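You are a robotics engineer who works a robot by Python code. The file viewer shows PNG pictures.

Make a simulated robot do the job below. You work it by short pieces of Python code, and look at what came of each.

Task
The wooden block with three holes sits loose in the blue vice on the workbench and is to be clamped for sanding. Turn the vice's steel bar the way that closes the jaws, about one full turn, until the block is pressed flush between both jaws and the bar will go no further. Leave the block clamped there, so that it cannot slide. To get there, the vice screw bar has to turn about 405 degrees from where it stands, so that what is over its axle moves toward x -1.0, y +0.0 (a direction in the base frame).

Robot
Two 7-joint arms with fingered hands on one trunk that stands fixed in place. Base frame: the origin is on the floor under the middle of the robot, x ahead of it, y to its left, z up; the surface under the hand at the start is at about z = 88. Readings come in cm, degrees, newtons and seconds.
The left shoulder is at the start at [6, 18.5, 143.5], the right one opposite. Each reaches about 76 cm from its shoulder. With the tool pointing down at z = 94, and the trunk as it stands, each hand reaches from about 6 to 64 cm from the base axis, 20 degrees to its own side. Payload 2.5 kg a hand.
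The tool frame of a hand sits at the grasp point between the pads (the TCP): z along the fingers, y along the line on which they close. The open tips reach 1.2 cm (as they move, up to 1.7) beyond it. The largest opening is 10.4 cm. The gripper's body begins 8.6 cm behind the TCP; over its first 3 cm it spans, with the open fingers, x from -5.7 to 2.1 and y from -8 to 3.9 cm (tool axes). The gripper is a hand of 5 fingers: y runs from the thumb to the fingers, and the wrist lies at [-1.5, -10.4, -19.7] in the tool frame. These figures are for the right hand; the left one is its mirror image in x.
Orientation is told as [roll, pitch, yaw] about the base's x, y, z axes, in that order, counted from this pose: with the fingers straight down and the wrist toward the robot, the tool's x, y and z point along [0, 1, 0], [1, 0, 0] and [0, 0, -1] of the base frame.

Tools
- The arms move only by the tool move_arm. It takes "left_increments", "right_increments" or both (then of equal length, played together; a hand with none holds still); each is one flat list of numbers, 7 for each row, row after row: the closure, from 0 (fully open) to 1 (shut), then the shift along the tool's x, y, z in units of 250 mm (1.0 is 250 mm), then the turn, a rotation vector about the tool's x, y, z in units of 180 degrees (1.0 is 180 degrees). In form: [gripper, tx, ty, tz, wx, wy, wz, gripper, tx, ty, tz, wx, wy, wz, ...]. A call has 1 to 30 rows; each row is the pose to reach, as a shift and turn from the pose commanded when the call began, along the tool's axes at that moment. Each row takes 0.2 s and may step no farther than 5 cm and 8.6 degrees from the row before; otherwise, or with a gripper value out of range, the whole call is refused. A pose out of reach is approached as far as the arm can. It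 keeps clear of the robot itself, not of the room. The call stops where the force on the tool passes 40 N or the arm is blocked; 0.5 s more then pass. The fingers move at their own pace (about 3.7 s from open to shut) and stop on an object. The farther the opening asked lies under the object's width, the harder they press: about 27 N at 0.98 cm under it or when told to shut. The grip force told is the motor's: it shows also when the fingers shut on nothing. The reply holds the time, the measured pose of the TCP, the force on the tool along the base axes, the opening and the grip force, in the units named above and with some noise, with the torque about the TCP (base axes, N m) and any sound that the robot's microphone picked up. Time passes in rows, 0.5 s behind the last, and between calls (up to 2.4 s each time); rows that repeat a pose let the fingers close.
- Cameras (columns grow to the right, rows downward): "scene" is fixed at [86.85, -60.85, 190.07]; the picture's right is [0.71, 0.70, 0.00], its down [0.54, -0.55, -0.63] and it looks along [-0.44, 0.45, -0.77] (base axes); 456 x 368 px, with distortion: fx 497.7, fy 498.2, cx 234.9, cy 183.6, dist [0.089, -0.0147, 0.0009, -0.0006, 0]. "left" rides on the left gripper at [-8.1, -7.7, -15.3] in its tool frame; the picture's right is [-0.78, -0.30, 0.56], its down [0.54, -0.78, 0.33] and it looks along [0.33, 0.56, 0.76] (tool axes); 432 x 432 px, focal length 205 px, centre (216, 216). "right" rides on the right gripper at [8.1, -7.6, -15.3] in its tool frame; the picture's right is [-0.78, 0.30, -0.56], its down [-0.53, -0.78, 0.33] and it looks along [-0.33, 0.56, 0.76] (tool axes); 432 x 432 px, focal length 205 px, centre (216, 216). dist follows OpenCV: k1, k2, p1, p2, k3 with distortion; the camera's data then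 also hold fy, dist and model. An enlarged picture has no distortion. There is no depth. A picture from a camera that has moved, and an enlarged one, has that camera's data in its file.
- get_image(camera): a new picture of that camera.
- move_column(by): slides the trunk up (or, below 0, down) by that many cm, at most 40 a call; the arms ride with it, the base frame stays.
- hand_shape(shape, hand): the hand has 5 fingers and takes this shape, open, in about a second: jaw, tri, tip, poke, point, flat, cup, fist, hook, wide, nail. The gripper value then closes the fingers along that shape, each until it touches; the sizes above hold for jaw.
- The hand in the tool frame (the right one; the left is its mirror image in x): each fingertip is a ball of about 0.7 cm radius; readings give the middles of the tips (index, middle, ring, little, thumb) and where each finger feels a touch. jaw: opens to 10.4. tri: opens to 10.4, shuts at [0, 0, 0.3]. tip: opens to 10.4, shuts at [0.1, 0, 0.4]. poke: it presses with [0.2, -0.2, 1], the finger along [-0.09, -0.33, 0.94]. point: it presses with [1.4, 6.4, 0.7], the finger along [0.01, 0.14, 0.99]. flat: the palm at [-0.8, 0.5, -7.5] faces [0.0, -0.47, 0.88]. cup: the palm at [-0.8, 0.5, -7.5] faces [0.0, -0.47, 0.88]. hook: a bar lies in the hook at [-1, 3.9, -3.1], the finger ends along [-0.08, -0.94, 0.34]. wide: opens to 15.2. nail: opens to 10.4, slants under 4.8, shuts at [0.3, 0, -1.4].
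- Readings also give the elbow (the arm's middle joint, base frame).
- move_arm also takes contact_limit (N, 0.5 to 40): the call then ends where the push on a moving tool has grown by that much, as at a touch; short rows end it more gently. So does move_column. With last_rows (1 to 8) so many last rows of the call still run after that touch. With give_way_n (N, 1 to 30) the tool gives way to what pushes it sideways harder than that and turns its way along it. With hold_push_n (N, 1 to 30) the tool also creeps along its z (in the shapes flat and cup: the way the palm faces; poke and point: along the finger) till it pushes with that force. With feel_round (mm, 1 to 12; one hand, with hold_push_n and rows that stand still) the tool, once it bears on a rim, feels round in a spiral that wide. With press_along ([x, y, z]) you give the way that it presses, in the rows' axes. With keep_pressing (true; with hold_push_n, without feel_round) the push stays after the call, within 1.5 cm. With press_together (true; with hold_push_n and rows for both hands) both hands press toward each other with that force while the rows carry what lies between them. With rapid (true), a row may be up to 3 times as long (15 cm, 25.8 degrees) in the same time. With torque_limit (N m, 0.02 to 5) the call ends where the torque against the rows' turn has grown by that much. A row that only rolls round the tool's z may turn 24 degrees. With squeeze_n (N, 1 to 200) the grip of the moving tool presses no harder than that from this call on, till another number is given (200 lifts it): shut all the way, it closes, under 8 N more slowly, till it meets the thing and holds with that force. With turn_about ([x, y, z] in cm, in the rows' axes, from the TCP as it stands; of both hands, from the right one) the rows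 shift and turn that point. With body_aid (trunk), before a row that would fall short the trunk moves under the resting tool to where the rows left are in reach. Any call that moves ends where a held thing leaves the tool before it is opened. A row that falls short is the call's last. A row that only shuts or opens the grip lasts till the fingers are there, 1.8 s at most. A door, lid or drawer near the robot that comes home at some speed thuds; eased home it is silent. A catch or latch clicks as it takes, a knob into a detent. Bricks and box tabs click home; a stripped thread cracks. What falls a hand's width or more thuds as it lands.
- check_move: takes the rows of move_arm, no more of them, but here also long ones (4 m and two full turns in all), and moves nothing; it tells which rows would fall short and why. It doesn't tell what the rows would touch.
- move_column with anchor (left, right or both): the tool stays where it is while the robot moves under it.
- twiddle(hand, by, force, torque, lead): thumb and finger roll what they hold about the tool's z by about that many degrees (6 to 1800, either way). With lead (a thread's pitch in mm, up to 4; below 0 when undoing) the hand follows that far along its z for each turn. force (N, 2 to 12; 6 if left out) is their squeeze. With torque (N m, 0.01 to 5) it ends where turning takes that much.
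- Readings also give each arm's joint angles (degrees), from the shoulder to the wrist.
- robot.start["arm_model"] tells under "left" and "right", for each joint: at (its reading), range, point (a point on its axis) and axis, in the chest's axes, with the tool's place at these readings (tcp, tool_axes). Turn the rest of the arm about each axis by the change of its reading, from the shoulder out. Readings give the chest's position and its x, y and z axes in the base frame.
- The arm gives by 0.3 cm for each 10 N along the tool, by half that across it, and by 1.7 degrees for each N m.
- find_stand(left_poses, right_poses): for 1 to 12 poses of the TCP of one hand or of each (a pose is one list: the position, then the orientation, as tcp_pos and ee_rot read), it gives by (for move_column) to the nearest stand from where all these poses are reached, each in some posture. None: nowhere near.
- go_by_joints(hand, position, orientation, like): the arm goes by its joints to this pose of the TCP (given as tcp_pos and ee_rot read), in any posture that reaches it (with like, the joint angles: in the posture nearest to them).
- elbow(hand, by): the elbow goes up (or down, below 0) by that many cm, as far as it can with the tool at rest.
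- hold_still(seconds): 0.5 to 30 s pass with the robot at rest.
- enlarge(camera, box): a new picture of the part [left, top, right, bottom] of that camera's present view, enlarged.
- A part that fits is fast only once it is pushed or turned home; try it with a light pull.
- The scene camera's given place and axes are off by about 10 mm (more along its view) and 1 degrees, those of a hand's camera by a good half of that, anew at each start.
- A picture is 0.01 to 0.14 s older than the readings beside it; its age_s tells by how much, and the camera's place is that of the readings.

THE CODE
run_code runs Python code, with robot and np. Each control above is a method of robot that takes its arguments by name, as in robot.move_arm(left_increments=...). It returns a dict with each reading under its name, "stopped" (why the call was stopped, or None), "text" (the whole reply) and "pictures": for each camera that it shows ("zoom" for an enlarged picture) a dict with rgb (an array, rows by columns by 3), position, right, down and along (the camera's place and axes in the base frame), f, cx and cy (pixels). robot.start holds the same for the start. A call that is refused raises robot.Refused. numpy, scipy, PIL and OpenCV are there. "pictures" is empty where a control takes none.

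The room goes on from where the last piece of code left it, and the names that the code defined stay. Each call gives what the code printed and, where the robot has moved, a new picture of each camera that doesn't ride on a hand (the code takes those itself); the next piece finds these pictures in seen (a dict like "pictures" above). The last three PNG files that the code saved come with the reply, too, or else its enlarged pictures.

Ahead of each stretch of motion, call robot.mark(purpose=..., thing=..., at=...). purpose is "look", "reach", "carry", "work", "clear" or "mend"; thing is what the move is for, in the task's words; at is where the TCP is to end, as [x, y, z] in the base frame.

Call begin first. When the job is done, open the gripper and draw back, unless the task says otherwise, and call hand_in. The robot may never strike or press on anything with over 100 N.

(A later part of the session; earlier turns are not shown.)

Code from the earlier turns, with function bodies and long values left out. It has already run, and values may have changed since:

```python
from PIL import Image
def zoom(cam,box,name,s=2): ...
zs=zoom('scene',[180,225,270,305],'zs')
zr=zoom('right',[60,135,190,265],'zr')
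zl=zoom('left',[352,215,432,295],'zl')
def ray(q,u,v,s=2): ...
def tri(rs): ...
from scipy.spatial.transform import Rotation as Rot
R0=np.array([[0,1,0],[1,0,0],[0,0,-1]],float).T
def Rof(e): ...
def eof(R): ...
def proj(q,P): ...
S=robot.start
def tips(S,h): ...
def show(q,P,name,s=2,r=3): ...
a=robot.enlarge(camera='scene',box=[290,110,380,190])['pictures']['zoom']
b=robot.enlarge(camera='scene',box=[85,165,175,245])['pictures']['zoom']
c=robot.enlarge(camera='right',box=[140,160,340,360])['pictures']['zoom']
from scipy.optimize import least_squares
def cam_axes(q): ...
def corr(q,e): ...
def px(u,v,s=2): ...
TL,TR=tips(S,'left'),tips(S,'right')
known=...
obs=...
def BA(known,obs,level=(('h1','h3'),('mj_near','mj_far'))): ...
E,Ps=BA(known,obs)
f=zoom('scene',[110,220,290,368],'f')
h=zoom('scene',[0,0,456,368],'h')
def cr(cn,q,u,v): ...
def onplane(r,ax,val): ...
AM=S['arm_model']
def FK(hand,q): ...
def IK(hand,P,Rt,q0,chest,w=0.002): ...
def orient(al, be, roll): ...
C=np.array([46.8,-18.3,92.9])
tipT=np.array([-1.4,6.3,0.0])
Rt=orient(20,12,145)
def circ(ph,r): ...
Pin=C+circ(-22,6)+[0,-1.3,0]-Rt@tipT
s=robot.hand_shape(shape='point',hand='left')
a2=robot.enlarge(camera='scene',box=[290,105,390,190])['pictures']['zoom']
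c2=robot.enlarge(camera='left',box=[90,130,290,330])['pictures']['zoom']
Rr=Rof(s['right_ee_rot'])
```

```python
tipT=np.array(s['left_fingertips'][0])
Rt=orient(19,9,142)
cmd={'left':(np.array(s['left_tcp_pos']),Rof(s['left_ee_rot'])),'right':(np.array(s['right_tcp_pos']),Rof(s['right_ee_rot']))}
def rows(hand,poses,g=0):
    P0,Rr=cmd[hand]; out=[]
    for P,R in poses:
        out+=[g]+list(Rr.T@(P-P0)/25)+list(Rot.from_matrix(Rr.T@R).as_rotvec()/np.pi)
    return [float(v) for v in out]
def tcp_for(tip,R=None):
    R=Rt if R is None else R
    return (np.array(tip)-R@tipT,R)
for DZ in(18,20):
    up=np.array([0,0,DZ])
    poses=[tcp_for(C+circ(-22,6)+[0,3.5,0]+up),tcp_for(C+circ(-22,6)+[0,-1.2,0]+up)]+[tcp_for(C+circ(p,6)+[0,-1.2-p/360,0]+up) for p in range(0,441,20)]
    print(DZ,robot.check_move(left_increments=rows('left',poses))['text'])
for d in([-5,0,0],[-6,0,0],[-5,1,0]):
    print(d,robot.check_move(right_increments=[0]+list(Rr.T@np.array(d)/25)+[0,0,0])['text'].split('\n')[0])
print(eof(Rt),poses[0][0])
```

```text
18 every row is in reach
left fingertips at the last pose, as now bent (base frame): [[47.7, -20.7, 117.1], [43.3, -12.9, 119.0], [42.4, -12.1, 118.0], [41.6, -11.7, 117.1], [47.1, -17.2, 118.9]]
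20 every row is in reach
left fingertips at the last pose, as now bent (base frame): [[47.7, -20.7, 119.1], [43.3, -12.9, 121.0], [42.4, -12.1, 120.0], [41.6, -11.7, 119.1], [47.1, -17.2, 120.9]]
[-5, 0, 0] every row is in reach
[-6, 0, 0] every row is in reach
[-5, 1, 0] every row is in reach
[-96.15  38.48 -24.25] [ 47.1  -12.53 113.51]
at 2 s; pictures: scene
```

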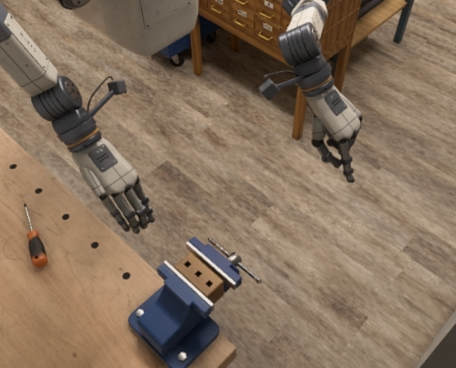

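```python
def ease(n): 
    t=np.arange(1,n+1)/n; return t*t*(3-2*t)
def interp(A,B,ts):
    w=Rot.from_matrix(A[1].T@B[1]).as_rotvec()
    return [(A[0]+(B[0]-A[0])*t,A[1]@Rot.from_rotvec(w*t).as_matrix()) for t in ts]
def brief(s):
    print('t',s['t'],'stopped',s['stopped'],'tcp',s['left_tcp_pos'],s['left_ee_rot'],'F',s['left_force'],'M',s['left_moment'])
    T=tips(s,'left')[0]; d=T-C
    print(' tip',T,'ph',round(np.degrees(np.arctan2(d[2],d[0])),1),'r',round(np.hypot(d[0],d[2]),2),'tipT',s['left_fingertips'][0],'q',s['left_joint angles'],'chest',s['chest position'],'right',s['right_tcp_pos'])
DZ=20
pre=tcp_for(C+circ(-22,6)+[0,3.5,0])
robot.mark(purpose='reach',thing="vice's steel bar",at=[float(v) for v in pre[0]])
Lg=(pre[0]+[0,0,DZ],Rt); Rg=(cmd['right'][0]+[-5,0,0],cmd['right'][1])
ts=ease(18)
s=robot.move_arm(left_increments=rows('left',interp(cmd['left'],Lg,ts)),right_increments=rows('right',interp(cmd['right'],Rg,ts)))
brief(s)
cmd['left']=Lg; cmd['right']=Rg
if s['stopped'] is None and np.linalg.norm(np.array(s['right_tcp_pos'])-Rg[0])<0.7 and np.linalg.norm(np.array(s['left_tcp_pos'])-Lg[0])<0.7:
    s=robot.move_column(by=-DZ); brief(s)
    cmd['left']=pre; cmd['right']=(Rg[0]-[0,0,DZ],Rg[1])
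print(s['text'])
s1=zoom('scene',[195,215,305,305],'s1')
l1=zoom('left',[150,100,432,382],'l1')
r1=zoom('right',[0,0,260,260],'r1')
```

```text
t 6.1 stopped None tcp [47.09, -12.5, 113.61] [-96.1, 38.3, -24.4] F [0.0, 1.6, -0.5] M [0.01, -0.02, -0.04]
 tip [ 52.08 -14.78 110.94] ph 73.7 r 18.8 tipT [-1.3, 5.96, 0.15] q [29.9, -0.5, -22.0, 57.8, 82.2, -62.4, 40.0] chest [0.0, -0.06, 143.66] right [28.73, -33.29, 116.61]
t 9.1 stopped None tcp [47.11, -12.43, 93.7] [-95.9, 38.4, -24.3] F [-0.2, 0.3, 0.7] M [0.01, -0.01, 0.01]
 tip [ 52.1  -14.7   91.02] ph -19.5 r 5.62 tipT [-1.3, 5.96, 0.15] q [30.2, 0.1, -23.3, 58.0, 83.2, -61.7, 40.4] chest [-0.18, -0.04, 123.63] right [28.75, -33.37, 96.64]
t: 9.1
left_tcp_pos: [47.11, -12.43, 93.7]
left_ee_rot: [-95.9, 38.4, -24.3]
left_force: [-0.2, 0.3, 0.7]
left_moment: [0.01, -0.01, 0.01]
left_finger_gap: 0.0
left_grip_force: 0.0
left_shape: point
left_fingertips: [[-1.3, 5.96, 0.15], [1.03, -0.65, -5.78], [2.52, -1.04, -6.3], [3.69, -0.95, -6.73], [-1.83, 3.16, -2.65]]
left_joint angles: [30.2, 0.1, -23.3, 58.0, 83.2, -61.7, 40.4]
left_elbow: [21.2, 17.97, 100.97]
right_tcp_pos: [28.75, -33.37, 96.64]
right_ee_rot: [0.1, 0.1, 0.0]
right_force: [-0.7, 0.2, -1.3]
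right_moment: [0.03, 0.0, 0.01]
right_finger_gap: 10.35
right_grip_force: 0.1
right_shape: jaw
right_fingertips: [[0.54, 5.76, 0.29], [-1.04, 5.85, 0.34], [-2.83, 5.91, 0.05], [-4.29, 5.71, -1.92], [-0.01, -5.96, 0.18]]
right_joint angles: [-16.6, 139.2, -46.5, 140.5, -41.4, -28.5, 161.1]
right_elbow: [12.77, -37.3, 141.74]
trunk travel left (down, up): [-63.0, 31.0]
chest position: [-0.18, -0.04, 123.63]
chest axes: [[1.0, 0.0, 0.0], [0.0, 1.0, 0.0001], [0.0, -0.0001, 1.0]]
s1 456 373 {'position': array([ 86.85, -60.85, 190.07]), 'right': array([0.71, 0.7 , 0.  ]), 'down': array([ 0.54, -0.55, -0.63]), 'along': array([-0.44,  0.45, -0.77]), 'f': 2065.6, 'cx': 165.4, 'cy': -129.0, 'age_s': 0.086}
l1 432 432 {'position': array([ 51.99,   2.91, 103.6 ]), 'right': array([ 0.06, -0.55,  0.83]), 'down': array([-1.  ,  0.03,  0.09]), 'along': array([-0.07, -0.84, -0.54]), 'f': 314.0, 'cx': 101.1, 'cy': 177.7, 'age_s': 0.083}
r1 432 432 {'position': array([ 21.1 , -25.17, 111.85]), 'right': array([ 0.3 , -0.78,  0.56]), 'down': array([-0.78, -0.54, -0.33]), 'along': array([ 0.56, -0.33, -0.76]), 'f': 340.5, 'cx': 358.9, 'cy': 358.9, 'age_s': 0.099}
at 9 s; pictures: scene, s1.png, l1.png, r1.png
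```

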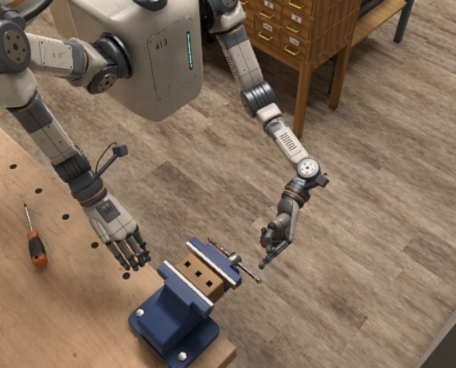

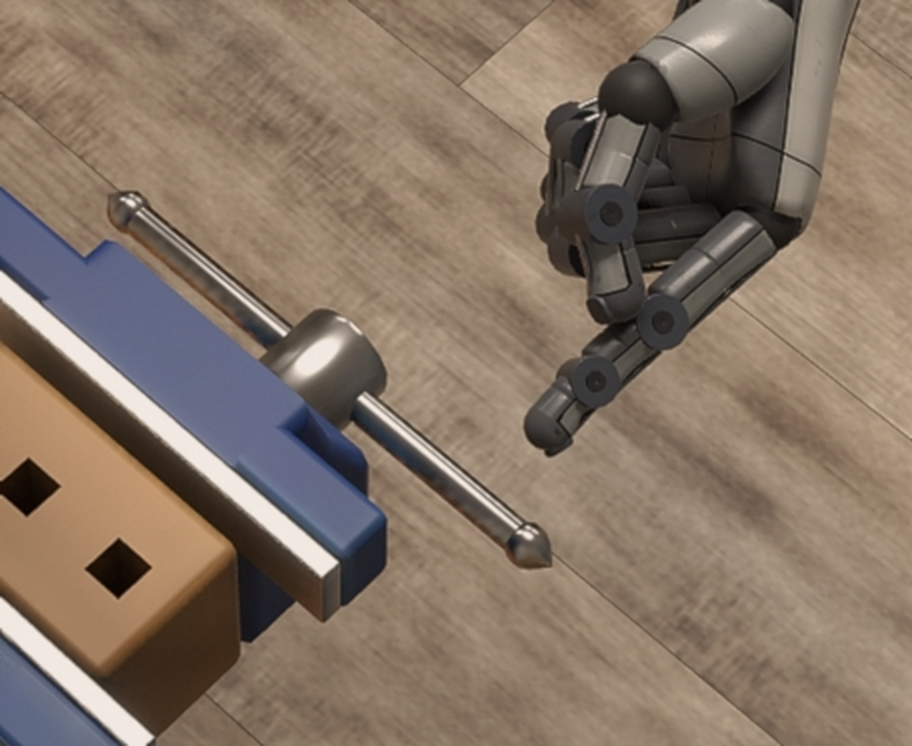

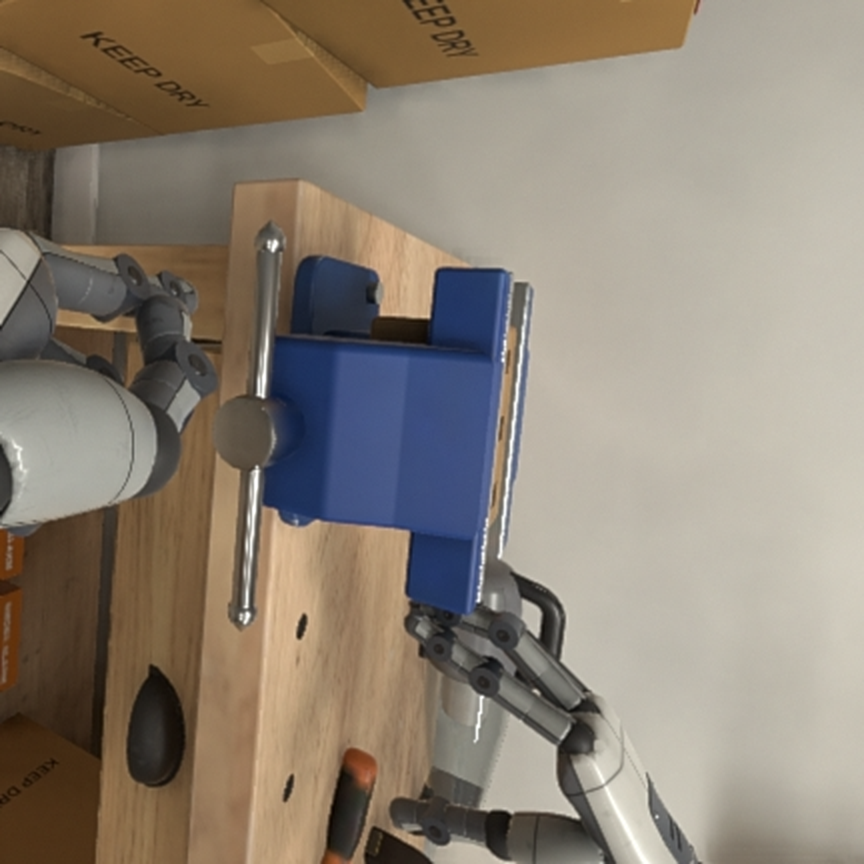

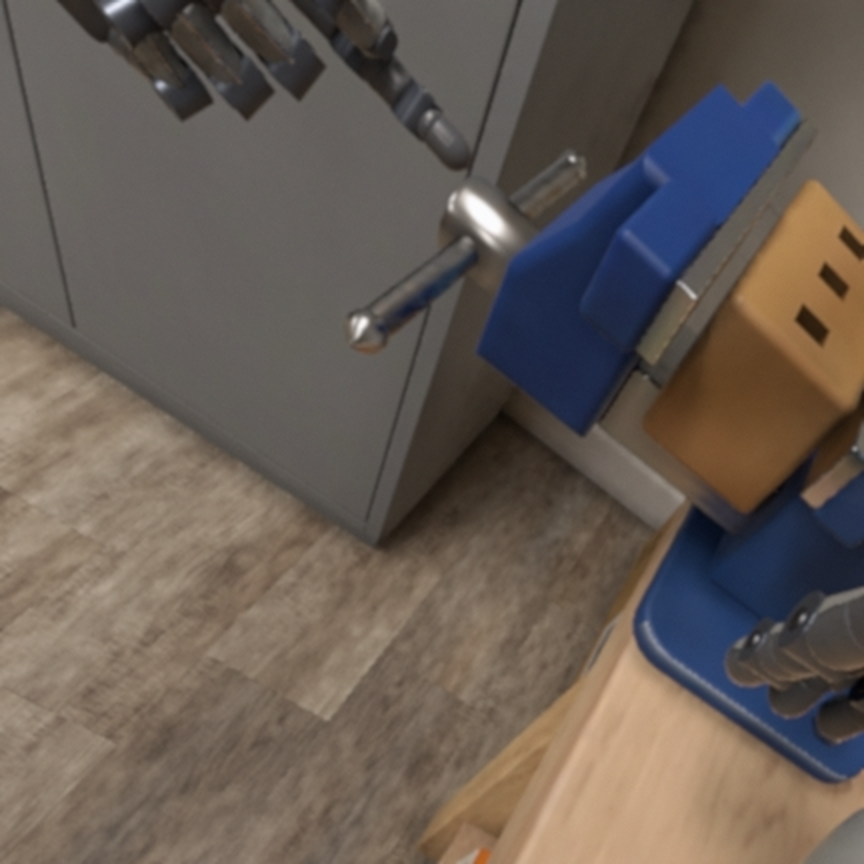

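```python
T1=tips(s,'left')
obs['barfar']+=[('s',s1,528,544),('l',l1,270,239),('r',r1,570,167)]
obs['barnear']+=[('s',s1,128,211),('l',l1,243,613),('r',r1,367,330)]
obs['h1']+=[('r',r1,813,325)];obs['h2']+=[('r',r1,833,281),('s',s1,29,487)];obs['h3']+=[('s',s1,118,568)]
obs['mj_near']+=[('r',r1,686,289)]
obs['tip']=[('s',s1,548,427),('r',r1,455,153),('l',l1,178,293)]
obs['fr_top_near']=[('r',r1,511,262),('l',l1,324,516),('r',zr,275,372)]
obs['fr_bot_near']=[('r',r1,479,352),('l',l1,266,506),('r',zr,259,438)]
known2=known[:7]+[('s',s1,548,427,T1[0],.12),('r',r1,455,153,T1[0],.15)]
E,Ps=BA(known2,obs)
print((Ps['barfar']+Ps['barnear'])/2, T1[0])
```

```text
cost 38.72162275173246
{'s': array([ 0.27, -1.21, -0.02, -0.39,  0.74,  0.76]), 'l': array([ 0.06,  0.44, -0.81, -0.12,  0.18, -0.12]), 'r': array([ 0.31,  0.14,  1.69, -0.28,  0.13, -0.13])}
barfar [ 54.52 -18.39  92.71] [0.09 0.08 0.12]
barnear [ 39.49 -18.37  92.73] [0.1  0.09 0.13]
h1 [ 43.79 -28.89 100.34] [0.09 0.09 0.12]
h2 [ 47.01 -28.88 100.31] [0.09 0.08 0.12]
h3 [ 50.18 -28.92 100.33] [0.09 0.08 0.13]
mj_near [ 39.95 -25.43 100.53] [0.09 0.09 0.12]
mj_far [ 54.02 -25.47 100.53] [0.09 0.09 0.13]
tip [ 52.08 -14.73  91.12] [0.09 0.09 0.12]
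fr_top_near [ 43.57 -20.39  95.05] [0.1  0.09 0.12]
fr_bot_near [ 43.06 -20.73  92.02] [0.1  0.09 0.13]
[ 47.01 -18.38  92.72] [ 52.1  -14.7   91.02]
at 9 s; pictures: none, as the robot has not moved
```

```python
obs2={k:v for k,v in obs.items() if not k.startswith('fr_')}
E,Ps=BA(known2,obs2)
print((Ps['barfar']+Ps['barnear'])/2, T1[0])
for n in obs2:
    print(n,[round(float(np.linalg.norm(np.cross(Ps[n]-cr(*o)[0],cr(*o)[1]))),2) for o in obs2[n]])
for k in('fr_top_near','fr_bot_near'): print(k,tri([cr(*o) for o in obs[k]]),tri([cr(*o) for o in obs[k][::2]]))
print('hub face',onplane(cr('l',l1,244,433),0,(Ps['barfar'][0]+Ps['barnear'][0])/2),onplane(cr('l',l1,244,433),2,(Ps['barfar'][2]+Ps['barnear'][2])/2))
print('DIP',tri([cr('s',s1,594,381),cr('r',r1,415,110)]),'thumb',T1[4])
print('knuckles',tri([cr('s',s1,550,125),cr('r',r1,312,85)]))
```

```text
cost 21.208598992238812
{'s': array([ 0.33, -1.14, -0.04, -0.36,  0.7 ,  0.8 ]), 'l': array([ 0.09,  0.46, -0.71, -0.09,  0.31, -0.17]), 'r': array([ 0.16,  0.26,  1.66, -0.22,  0.29,  0.1 ])}
barfar [ 54.5  -18.43  92.74] [0.09 0.08 0.12]
barnear [ 39.47 -18.4   92.75] [0.1  0.09 0.13]
h1 [ 43.75 -28.89 100.29] [0.09 0.09 0.12]
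h2 [ 46.97 -28.89 100.27] [0.09 0.08 0.12]
h3 [ 50.15 -28.93 100.29] [0.09 0.08 0.13]
mj_near [ 39.9  -25.42 100.48] [0.1  0.09 0.12]
mj_far [ 54.   -25.49 100.5 ] [0.09 0.09 0.13]
tip [ 52.06 -14.77  91.16] [0.1  0.09 0.12]
[ 46.99 -18.41  92.75] [ 52.1  -14.7   91.02]
barfar [0.03, 0.05, 0.02, 0.01, 0.04, 0.04]
barnear [0.04, 0.04, 0.02, 0.03, 0.03]
h1 [0.02, 0.04, 0.03]
h2 [0.01, 0.02, 0.02, 0.01]
h3 [0.01, 0.03, 0.02]
mj_near [0.03, 0.03, 0.03]
mj_far [0.03, 0.03]
tip [0.06, 0.04, 0.05]
fr_top_near (array([ 43.55, -20.41,  95.07]), [0.02, 0.02, 0.02]) (array([ 43.57, -20.39,  95.02]), [0.02, 0.02])
fr_bot_near (array([ 43.04, -20.74,  92.04]), [0.28, 0.28, 0.1]) (array([ 43.35, -20.56,  91.39]), [0.0, 0.0])
hub face [ 46.99 -17.43  92.75] [ 46.99 -17.44  92.75]
DIP (array([ 52.07, -12.94,  91.38]), [0.05, 0.05]) thumb [ 51.41 -11.27  92.95]
knuckles (array([ 46.98, -10.36,  93.43]), [1.69, 1.69])
at 9 s; pictures: none, as the robot has not moved
```

```python
C=np.array([47.0,-18.38,92.68]); tipT=np.array(s['left_fingertips'][0]); RAD=6.0; DEPTH=1.35; PITCH=1.0
cmd['left']=(cmd['left'][0]+[0,0.05,0.1],Rt)
def crank(ph,r=None,dy=0): return tcp_for(C+circ(ph,RAD if r is None else r)+[0,-DEPTH-PITCH*max(ph+12,0)/360+dy,0])
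ins=crank(-20)
robot.mark(purpose='reach',thing="vice's steel bar",at=[float(v) for v in ins[0]])
s=robot.move_arm(left_increments=rows('left',interp(cmd['left'],ins,ease(6)))); brief(s); cmd['left']=ins
if s['stopped'] is None and np.linalg.norm(s['left_force'])<4:
    poses=[crank(p) for p in np.linspace(-20,80,21)[1:]]
    robot.mark(purpose='work',thing="vice's steel bar",at=[float(v) for v in poses[-1][0]])
    s=robot.move_arm(left_increments=rows('left',poses),contact_limit=20); brief(s)
    if s['stopped'] is None: cmd['left']=poses[-1]
    print(poses[-1][0])
print(s['text'])
def look():
    global s1,l1,r1
    def z(cam,box,name):
        q=robot.enlarge(camera=cam,box=box)['pictures']['zoom']; h,w=q['rgb'].shape[:2]
        Image.fromarray(q['rgb']).resize((w*2,h*2),Image.LANCZOS).save(name+'.png'); return q
    s1=z('scene',[170,212,285,305],'s1'); l1=z('left',[150,60,432,342],'l1'); r1=z('right',[60,0,300,240],'r1')
look()
```

```text
t 10.7 stopped None tcp [47.56, -17.36, 93.37] [-96.0, 38.2, -24.4] F [-0.8, 0.1, -0.8] M [0.0, -0.01, -0.01]
 tip [ 52.56 -19.64  90.71] ph -19.5 r 5.89 tipT [-1.3, 5.96, 0.15] q [35.9, -4.4, -31.6, 47.9, 88.8, -53.9, 37.5] chest [-0.18, -0.03, 123.58] right [28.76, -33.36, 96.61]
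t 15.4 stopped None tcp [43.01, -17.75, 101.32] [-96.0, 38.6, -24.2] F [1.7, -0.3, 0.0] M [0.01, -0.07, 0.02]
 tip [ 48.26 -19.97  98.44] ph 77.7 r 5.9 tipT [-1.31, 6.25, 0.01] q [33.6, 9.0, -45.2, 82.6, 81.9, -46.9, 70.1] chest [0.05, 0.03, 123.42] right [28.77, -33.36, 96.59]
[ 43.05 -17.73 101.27]
t: 15.4
left_tcp_pos: [43.01, -17.75, 101.32]
left_ee_rot: [-96.0, 38.6, -24.2]
left_force: [1.7, -0.3, 0.0]
left_moment: [0.01, -0.07, 0.02]
left_finger_gap: 0.0
left_grip_force: 0.1
left_shape: point
left_fingertips: [[-1.31, 6.25, 0.01], [1.03, -0.65, -5.78], [2.52, -1.04, -6.3], [3.69, -0.95, -6.73], [-1.83, 3.16, -2.65]]
left_touch: [[-1.04, 5.6, -0.96], -, -, -, -]
left_joint angles: [33.6, 9.0, -45.2, 82.6, 81.9, -46.9, 70.1]
left_elbow: [21.8, 21.29, 101.59]
right_tcp_pos: [28.77, -33.36, 96.59]
right_ee_rot: [0.1, 0.0, 0.0]
right_force: [0.0, 0.2, 0.1]
right_moment: [-0.02, -0.01, 0.0]
right_finger_gap: 10.35
right_grip_force: 0.1
right_shape: jaw
right_fingertips: [[0.54, 5.76, 0.29], [-1.04, 5.85, 0.34], [-2.83, 5.91, 0.05], [-4.29, 5.71, -1.92], [-0.01, -5.96, 0.18]]
right_joint angles: [-16.5, 139.2, -46.5, 140.5, -41.4, -28.4, 161.1]
right_elbow: [12.87, -37.21, 141.58]
left joints allow a turn about the tool's z of: [50.0, -80.0]
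trunk travel left (down, up): [-63.0, 31.0]
chest position: [0.05, 0.03, 123.42]
chest axes: [[1.0, 0.0, -0.0002], [0.0, 1.0, 0.0], [0.0002, 0.0, 1.0]]
at 15 s; pictures: scene, s1.png, l1.png, r1.png
```

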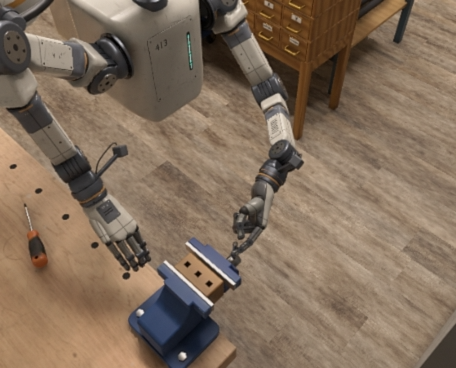

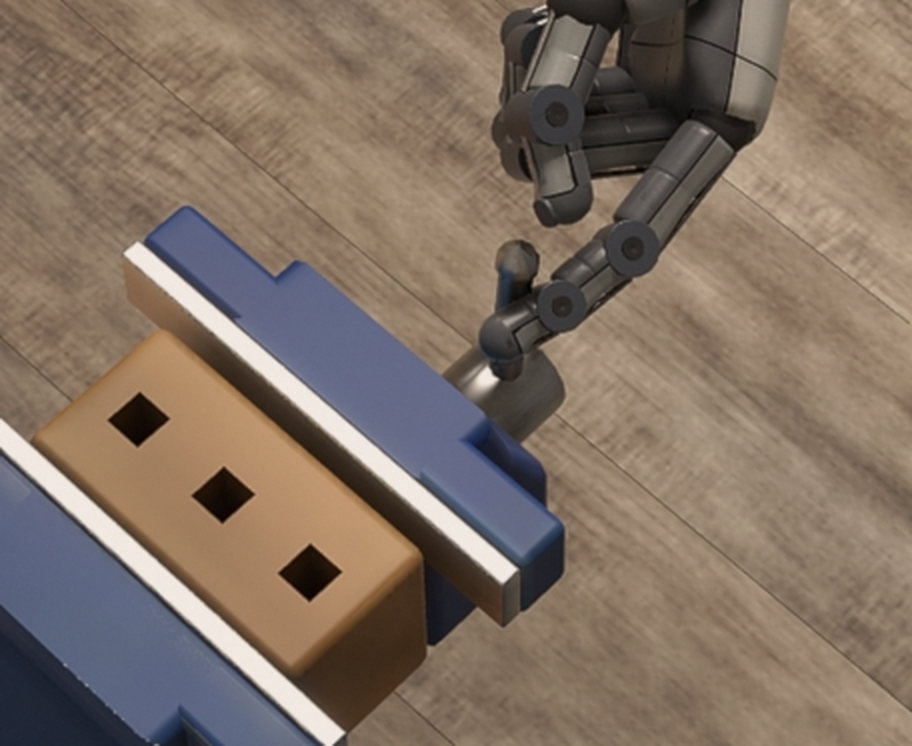

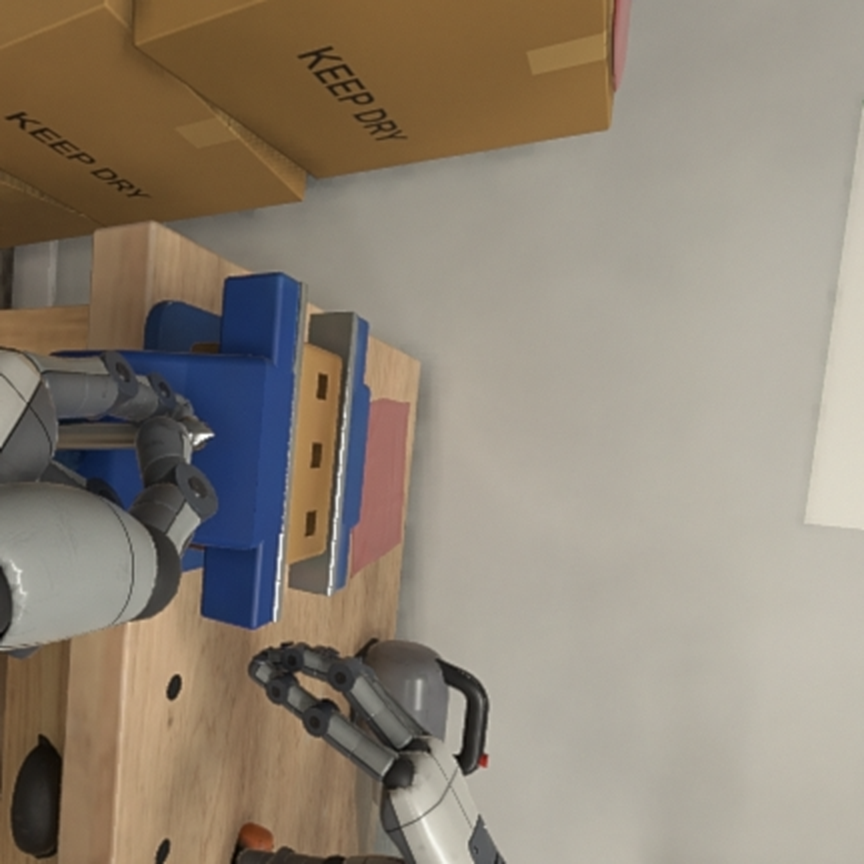

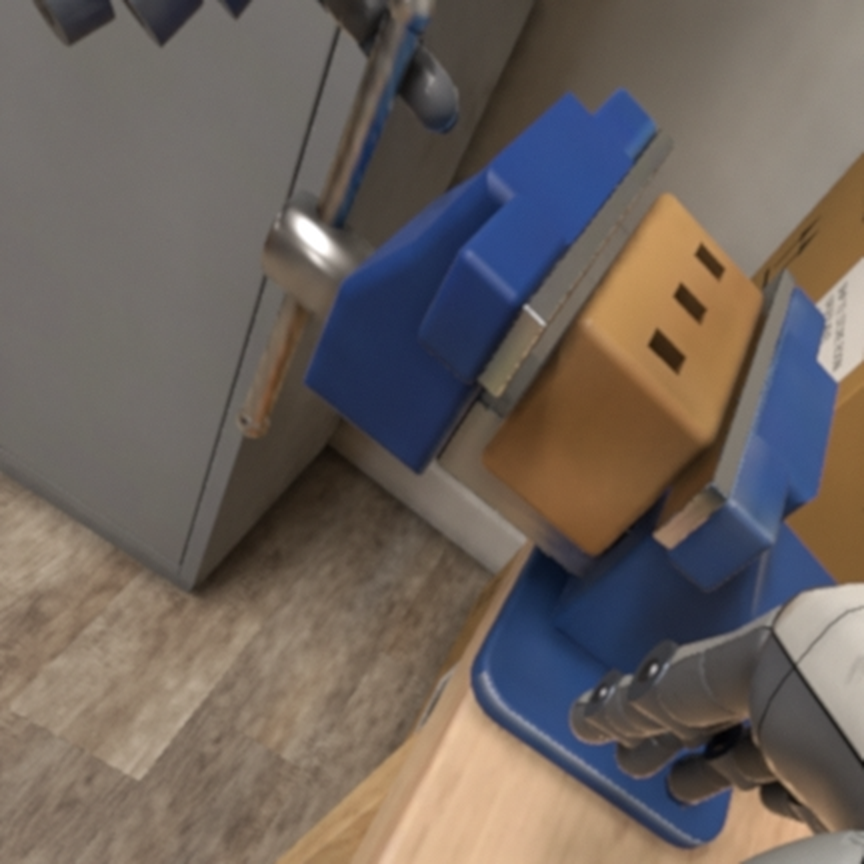

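```python
print('mj near',onplane(cr('s',s1,134,251),2,100.48),'was',Ps['mj_near'])
print('mj far',onplane(cr('s',s1,511,574),2,100.5),'was',Ps['mj_far'])
print(tri([cr('s',s1,134,251),cr('r',r1,534,316)]))
print('ball',tri([cr('s',s1,517,260),cr('r',r1,411,8)]))
```

```text
mj near [ 40.02 -25.57 100.48] was [ 39.9  -25.42 100.48]
mj far [ 53.97 -25.61 100.5 ] was [ 54.   -25.49 100.5 ]
(array([ 40.01, -25.57, 100.46]), [0.0, 0.0])
ball (array([ 47.55, -18.6 , 100.17]), [0.02, 0.02])
at 15 s; pictures: none, as the robot has not moved
```

```python
PITCH=0.7; DEPTH=1.42; tipT=np.array([-1.31,6.06,0.11])
poses=[crank(p) for p in np.linspace(80,332,31)[1:]]
robot.mark(purpose='work',thing="vice's steel bar",at=[float(v) for v in poses[-1][0]])
s=robot.move_arm(left_increments=rows('left',poses),contact_limit=15); brief(s)
if s['stopped'] is None: cmd['left']=poses[-1]
print(poses[-1][0]); print(s['text'])
look()
```

```text
t 26.5 stopped None tcp [47.09, -18.18, 92.63] [-96.0, 38.8, -24.3] F [-0.4, -1.2, -0.9] M [0.02, 0.08, 0.01]
 tip [ 52.55 -20.43  89.78] ph -27.6 r 6.27 tipT [-1.49, 6.39, -0.04] q [39.2, -0.9, -45.7, 46.6, 103.2, -46.8, 35.9] chest [-0.01, 0.01, 123.51] right [28.76, -33.36, 96.6]
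[ 47.21 -18.21  92.61]
t: 26.5
left_tcp_pos: [47.09, -18.18, 92.63]
left_ee_rot: [-96.0, 38.8, -24.3]
left_force: [-0.4, -1.2, -0.9]
left_moment: [0.02, 0.08, 0.01]
left_finger_gap: 0.0
left_grip_force: 0.1
left_shape: point
left_fingertips: [[-1.49, 6.39, -0.04], [1.03, -0.65, -5.78], [2.52, -1.04, -6.3], [3.69, -0.95, -6.73], [-1.83, 3.16, -2.65]]
left_touch: [[-2.07, 5.91, -1.45], -, -, -, -]
left_joint angles: [39.2, -0.9, -45.7, 46.6, 103.2, -46.8, 35.9]
left_elbow: [24.15, 16.75, 103.51]
right_tcp_pos: [28.76, -33.36, 96.6]
right_ee_rot: [0.1, 0.0, 0.0]
right_force: [0.0, -0.6, -0.5]
right_moment: [0.0, 0.0, 0.02]
right_finger_gap: 10.35
right_grip_force: 0.1
right_shape: jaw
right_fingertips: [[0.54, 5.76, 0.29], [-1.04, 5.85, 0.34], [-2.83, 5.91, 0.05], [-4.29, 5.71, -1.92], [-0.01, -5.96, 0.18]]
right_joint angles: [-16.6, 139.1, -46.4, 140.4, -41.4, -28.5, 161.0]
right_elbow: [12.84, -37.3, 141.81]
left joints allow a turn about the tool's z of: [30.0, -40.0]
trunk travel left (down, up): [-63.0, 31.0]
chest position: [-0.01, 0.01, 123.51]
chest axes: [[1.0, 0.0, 0.0], [0.0, 1.0, 0.0], [0.0, 0.0, 1.0]]
at 26 s; pictures: scene, s1.png, l1.png, r1.png
```

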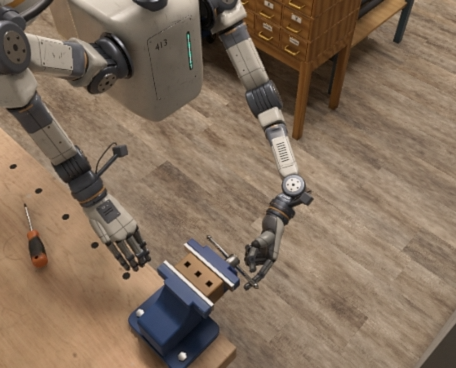

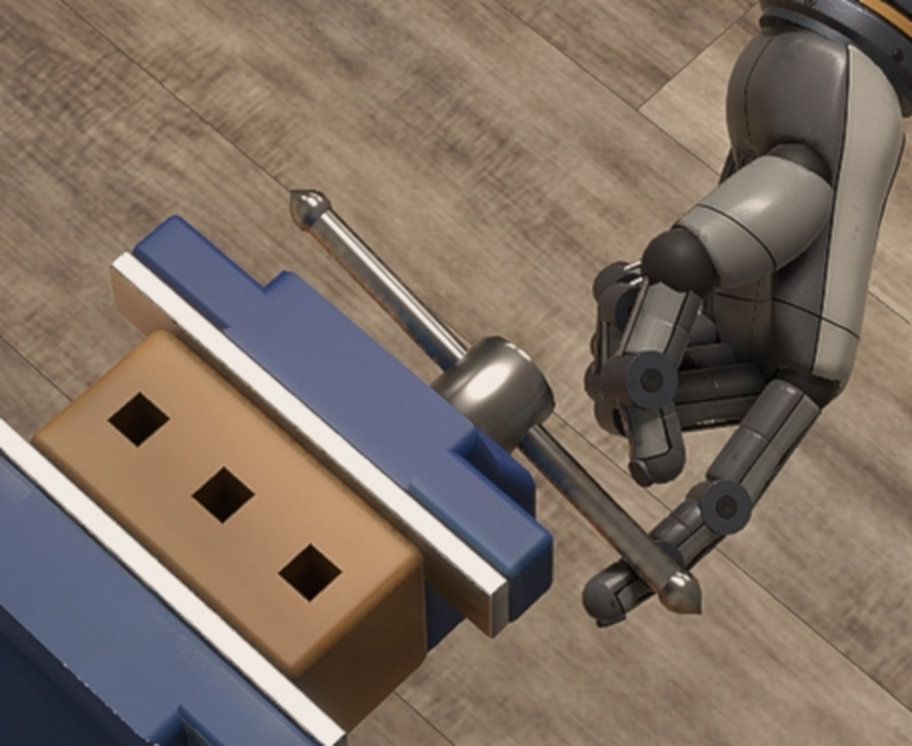

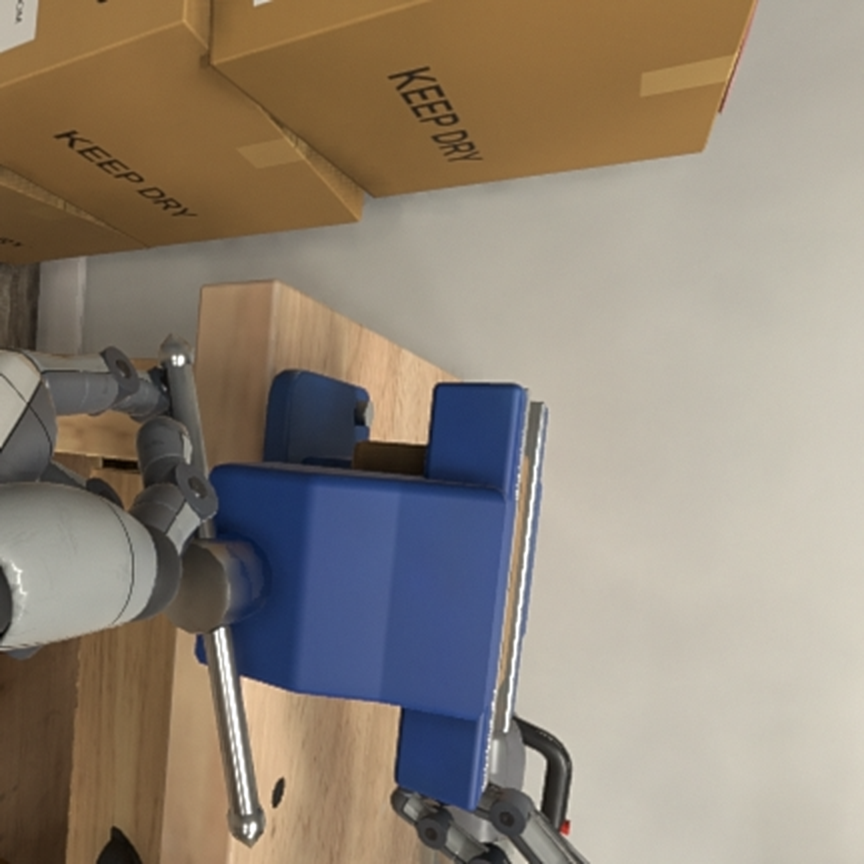

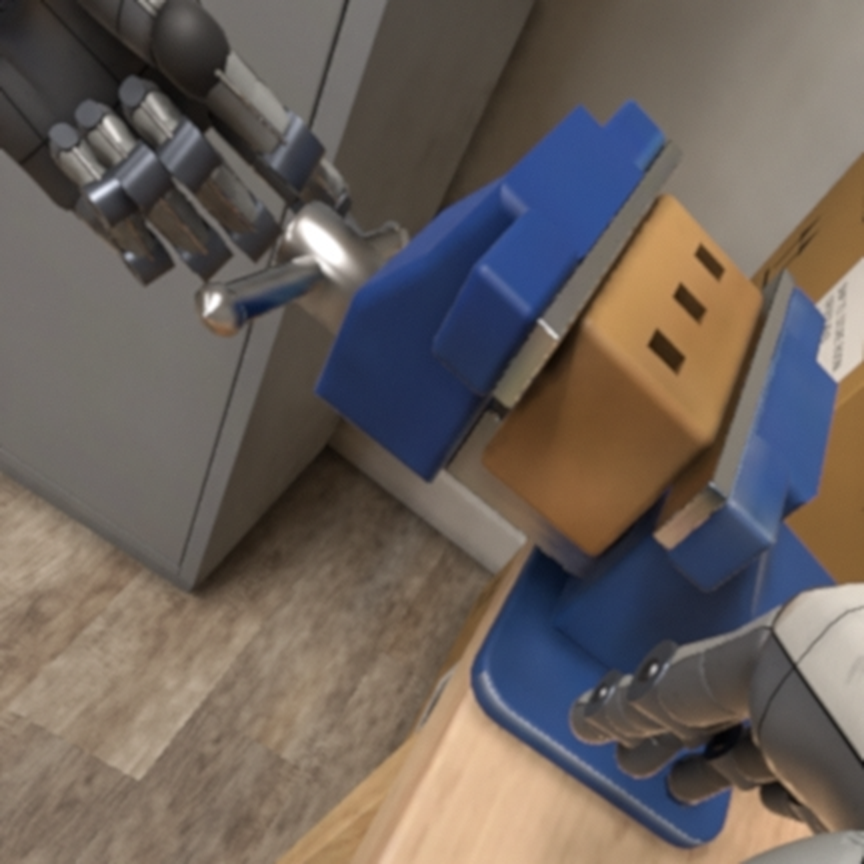

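```python
print(tri([cr('s',s1,123,261),cr('r',r1,548,329)]))
A_,e1=tri([cr('s',s1,681,592),cr('l',l1,176,354)]);B_,e2=tri([cr('s',s1,311,209),cr('l',l1,247,824),cr('r',r1,219,307)])
print(A_,e1,B_,e2,np.degrees(np.arctan2(*(A_-B_)[[2,0]])))
g1=zoom('right',[180,40,300,170],'g1'); g2=zoom('scene',[155,232,245,320],'g2')
```

```text
(array([ 40.03, -25.99, 100.47]), [0.0, 0.0])
[ 54.3  -19.06  90.79] [0.01, 0.01] [ 39.8  -18.95  94.78] [0.05, 0.07, 0.03] -15.3685721158033
g1 432 432 {'position': array([ 21.11, -25.17, 111.81]), 'right': array([ 0.3 , -0.78,  0.56]), 'down': array([-0.78, -0.54, -0.33]), 'along': array([ 0.56, -0.33, -0.76]), 'f': 681.0, 'cx': 136.2, 'cy': 584.9, 'age_s': 0.097}
g2 456 373 {'position': array([ 86.85, -60.85, 190.07]), 'right': array([0.71, 0.7 , 0.  ]), 'down': array([ 0.54, -0.55, -0.63]), 'along': array([-0.44,  0.45, -0.77]), 'f': 2127.8, 'cx': 376.5, 'cy': -205.9, 'age_s': 0.084}
at 26 s; pictures: g1.png, g2.png
```

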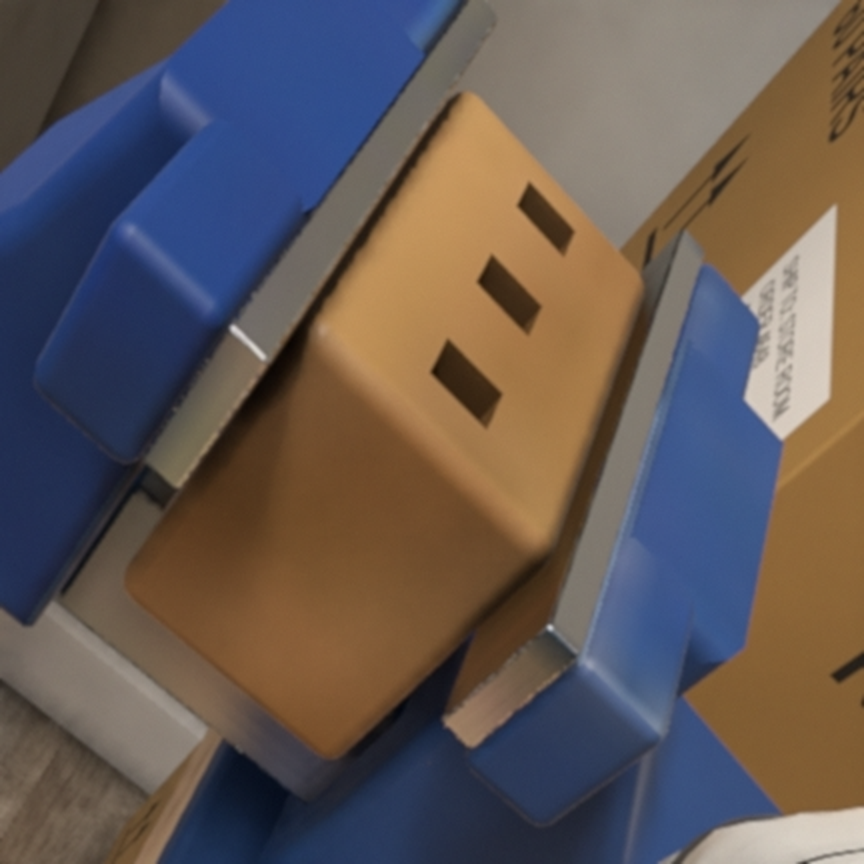

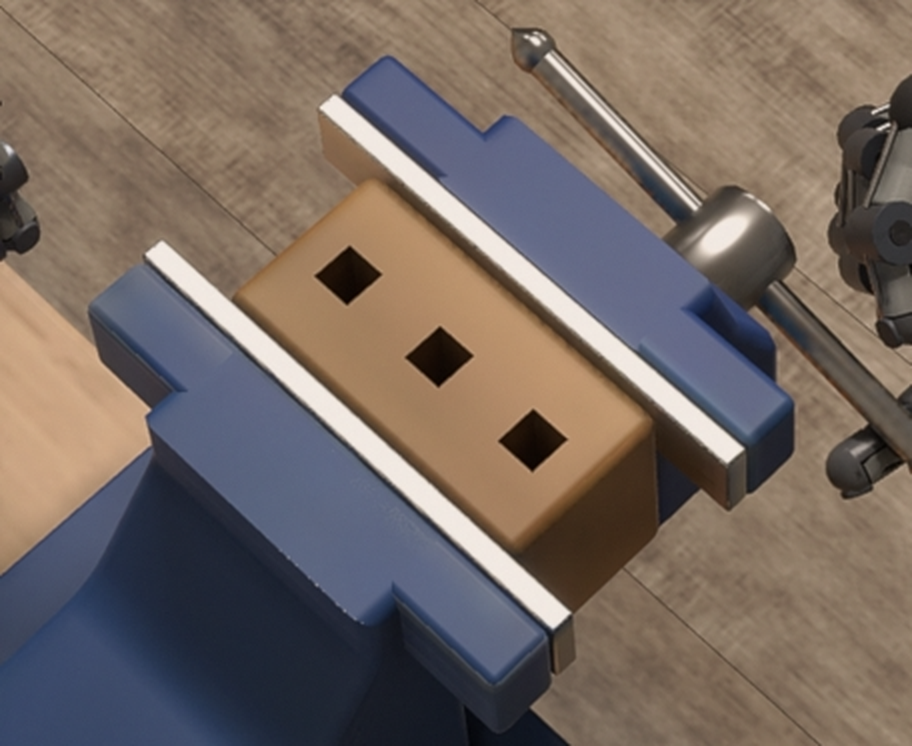

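```python
poses=[crank(p) for p in np.linspace(332,398,16)[1:]]
robot.mark(purpose='work',thing="vice's steel bar",at=[float(v) for v in poses[-1][0]])
s=robot.move_arm(left_increments=rows('left',poses),contact_limit=12); brief(s)
if s['stopped'] is None: cmd['left']=poses[-1]
print(poses[-1][0]); print(s['text'])
look()
```

```text
t 29.7 stopped stopped in row 14 (left hand): the force on the tool changed by as much as was asked; the commanded pose now lies on the row's line, as far along as the tool got tcp [47.46, -18.06, 97.16] [-96.4, 40.7, -24.5] F [3.8, -2.4, -11.9] M [0.04, 0.52, -0.08]
 tip [ 53.01 -20.21  93.83] ph 10.8 r 6.12 tipT [-1.38, 6.68, -0.19] q [41.4, 3.8, -48.8, 58.8, 98.1, -46.0, 52.4] chest [0.04, -0.05, 123.62] right [28.95, -33.35, 96.72]
[ 46.64 -18.34  99.12]
t: 29.7
left_tcp_pos: [47.46, -18.06, 97.16]
left_ee_rot: [-96.4, 40.7, -24.5]
left_force: [3.8, -2.4, -11.9]
left_moment: [0.04, 0.52, -0.08]
left_finger_gap: 0.0
left_grip_force: 0.1
left_shape: point
left_fingertips: [[-1.38, 6.68, -0.19], [1.03, -0.65, -5.78], [2.52, -1.04, -6.3], [3.69, -0.95, -6.73], [-1.83, 3.16, -2.65]]
left_touch: [[-1.62, 6.1, -1.15], -, -, -, -]
left_joint angles: [41.4, 3.8, -48.8, 58.8, 98.1, -46.0, 52.4]
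left_elbow: [24.87, 18.52, 103.81]
right_tcp_pos: [28.95, -33.35, 96.72]
right_ee_rot: [0.2, 0.1, 0.0]
right_force: [0.3, -0.5, 0.3]
right_moment: [-0.01, 0.0, -0.01]
right_finger_gap: 10.35
right_grip_force: 0.1
right_shape: jaw
right_fingertips: [[0.54, 5.76, 0.29], [-1.04, 5.85, 0.34], [-2.83, 5.91, 0.05], [-4.29, 5.71, -1.92], [-0.01, -5.96, 0.18]]
right_joint angles: [-16.6, 139.1, -46.4, 140.4, -41.4, -28.5, 161.0]
right_elbow: [12.84, -37.3, 141.81]
left joints allow a turn about the tool's z of: [50.0, -50.0]
trunk travel left (down, up): [-63.0, 31.0]
chest position: [0.04, -0.05, 123.62]
chest axes: [[1.0, 0.0, -0.0016], [0.0, 1.0, 0.0005], [0.0016, -0.0005, 1.0]]
stopped in row 14 (left hand): the force on the tool changed by as much as was asked; the commanded pose now lies on the row's line, as far along as the tool got
at 30 s; pictures: scene, s1.png, l1.png, r1.png
```

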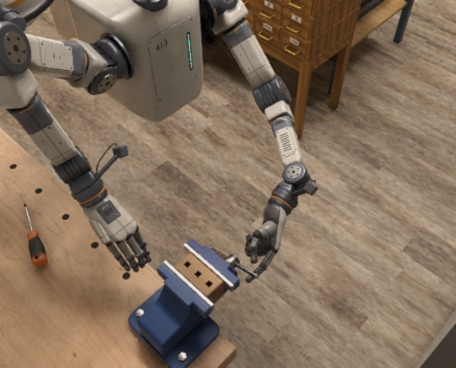

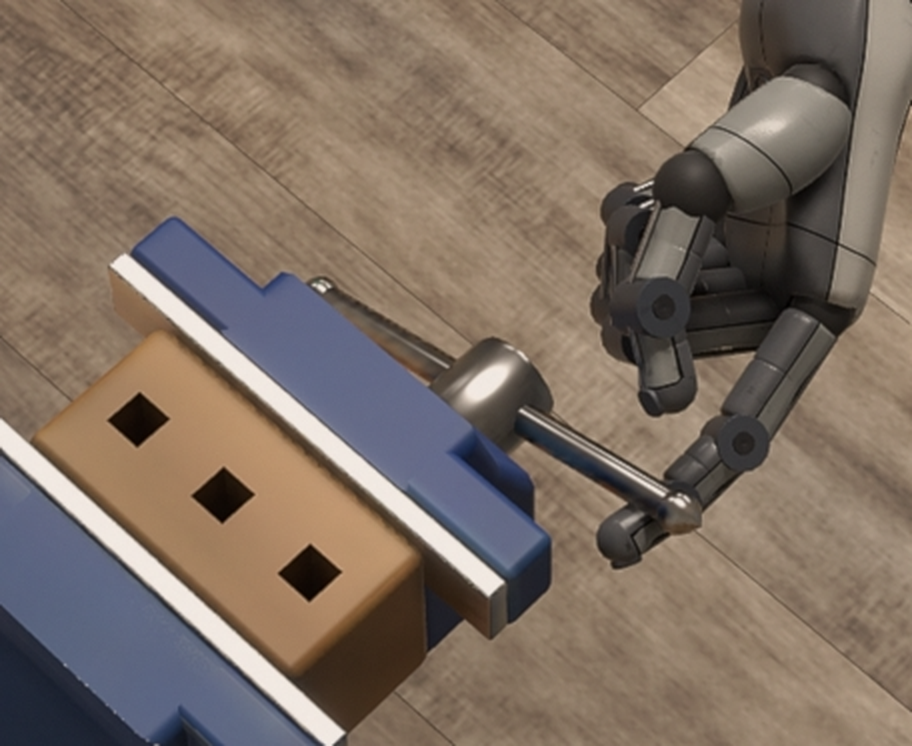

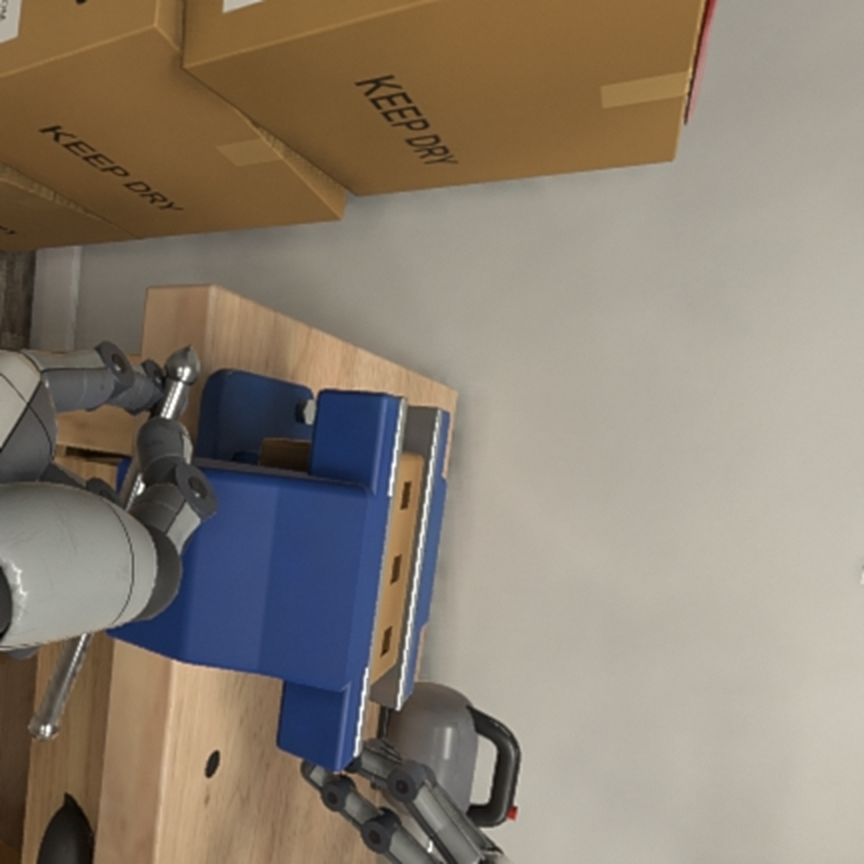

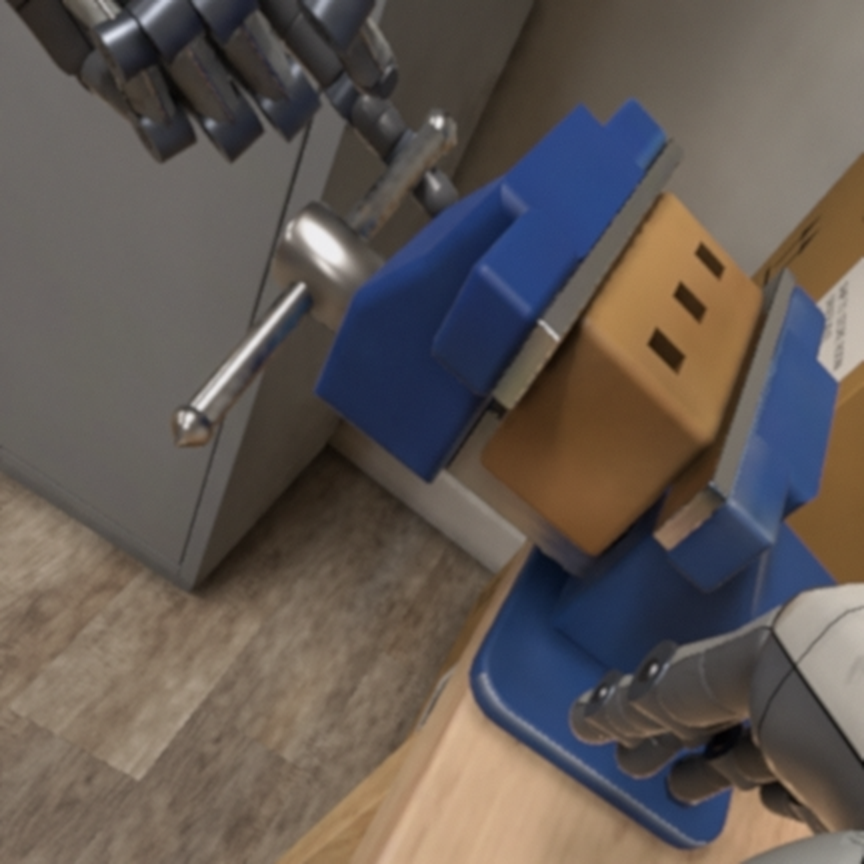

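```python
A_,e1=tri([cr('s',s1,680,512),cr('l',l1,182,366),cr('r',r1,438,131)]);B_,e2=tri([cr('l',l1,44,726),cr('r',r1,191,426)])
print(A_,e1,B_,e2,360+np.degrees(np.arctan2(*(A_-B_)[[2,0]])))
print(tri([cr('s',s1,122,263),cr('r',r1,548,330)]))
print('nominal tip',np.array(s['left_tcp_pos'])+Rt@tipT-C)
```

```text
[ 54.03 -19.13  95.15] [0.08, 0.07, 0.06] [ 39.75 -19.13  90.2 ] [0.03, 0.03] 379.12953110388116
(array([ 39.99, -26.05, 100.34]), [0.05, 0.05])
nominal tip [ 5.54 -1.94  1.74]
at 30 s; pictures: none, as the robot has not moved
```

```python
cmd['left']=crank(379)
phs=np.linspace(379,424,16)[1:]
poses=[crank(p,r=6+0.25*min(1,(p-379)/25)) for p in phs]
robot.mark(purpose='work',thing="vice's steel bar",at=[float(v) for v in crank(412,r=6.25)[0]])
s=robot.move_arm(left_increments=rows('left',poses),contact_limit=16); brief(s)
if s['stopped'] is None: cmd['left']=poses[-1]
print(s['text'])
d=np.array(s['left_tcp_pos'])+Rt@tipT-C; print('nominal',d,np.degrees(np.arctan2(d[2],d[0])))
look()
```

```text
t 32.0 stopped stopped in row 9 (left hand): the force on the tool changed by as much as was asked; the commanded pose now lies on the row's line, as far along as the tool got tcp [47.25, -17.93, 97.82] [-96.3, 43.2, -24.0] F [13.2, -6.8, -18.6] M [0.01, 0.63, -0.18]
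 tip [ 52.66 -20.05  94.52] ph 18.0 r 5.95 tipT [-1.59, 6.49, -0.09] q [41.7, 5.9, -50.2, 63.5, 95.5, -45.9, 59.9] chest [0.35, -0.12, 123.47] right [29.02, -33.55, 96.44]
t: 32.0
left_tcp_pos: [47.25, -17.93, 97.82]
left_ee_rot: [-96.3, 43.2, -24.0]
left_force: [13.2, -6.8, -18.6]
left_moment: [0.01, 0.63, -0.18]
left_finger_gap: 0.0
left_grip_force: 0.0
left_shape: point
left_fingertips: [[-1.59, 6.49, -0.09], [1.03, -0.65, -5.78], [2.52, -1.04, -6.3], [3.69, -0.95, -6.73], [-1.83, 3.16, -2.65]]
left_touch: [[-1.71, 6.0, -0.8], -, -, -, -]
left_joint angles: [41.7, 5.9, -50.2, 63.5, 95.5, -45.9, 59.9]
left_elbow: [24.79, 19.9, 104.39]
right_tcp_pos: [29.02, -33.55, 96.44]
right_ee_rot: [0.2, 0.2, 0.0]
right_force: [-0.1, 0.4, -0.5]
right_moment: [-0.02, 0.01, 0.01]
right_finger_gap: 10.35
right_grip_force: 0.1
right_shape: jaw
right_fingertips: [[0.54, 5.76, 0.29], [-1.04, 5.85, 0.34], [-2.83, 5.91, 0.05], [-4.29, 5.71, -1.92], [-0.01, -5.96, 0.18]]
right_joint angles: [-16.6, 139.1, -46.4, 140.4, -41.4, -28.5, 161.0]
right_elbow: [12.84, -37.3, 141.81]
left joints allow a turn about the tool's z of: [60.0, -50.0]
trunk travel left (down, up): [-63.0, 31.0]
chest position: [0.35, -0.12, 123.47]
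chest axes: [[1.0, 0.0, -0.0032], [0.0, 1.0, 0.0013], [0.0032, -0.0013, 1.0]]
stopped in row 9 (left hand): the force on the tool changed by as much as was asked; the commanded pose now lies on the row's line, as far along as the tool got
nominal [ 5.33 -1.81  2.4 ] 24.208802093699003
at 32 s; pictures: scene, s1.png, l1.png, r1.png
```

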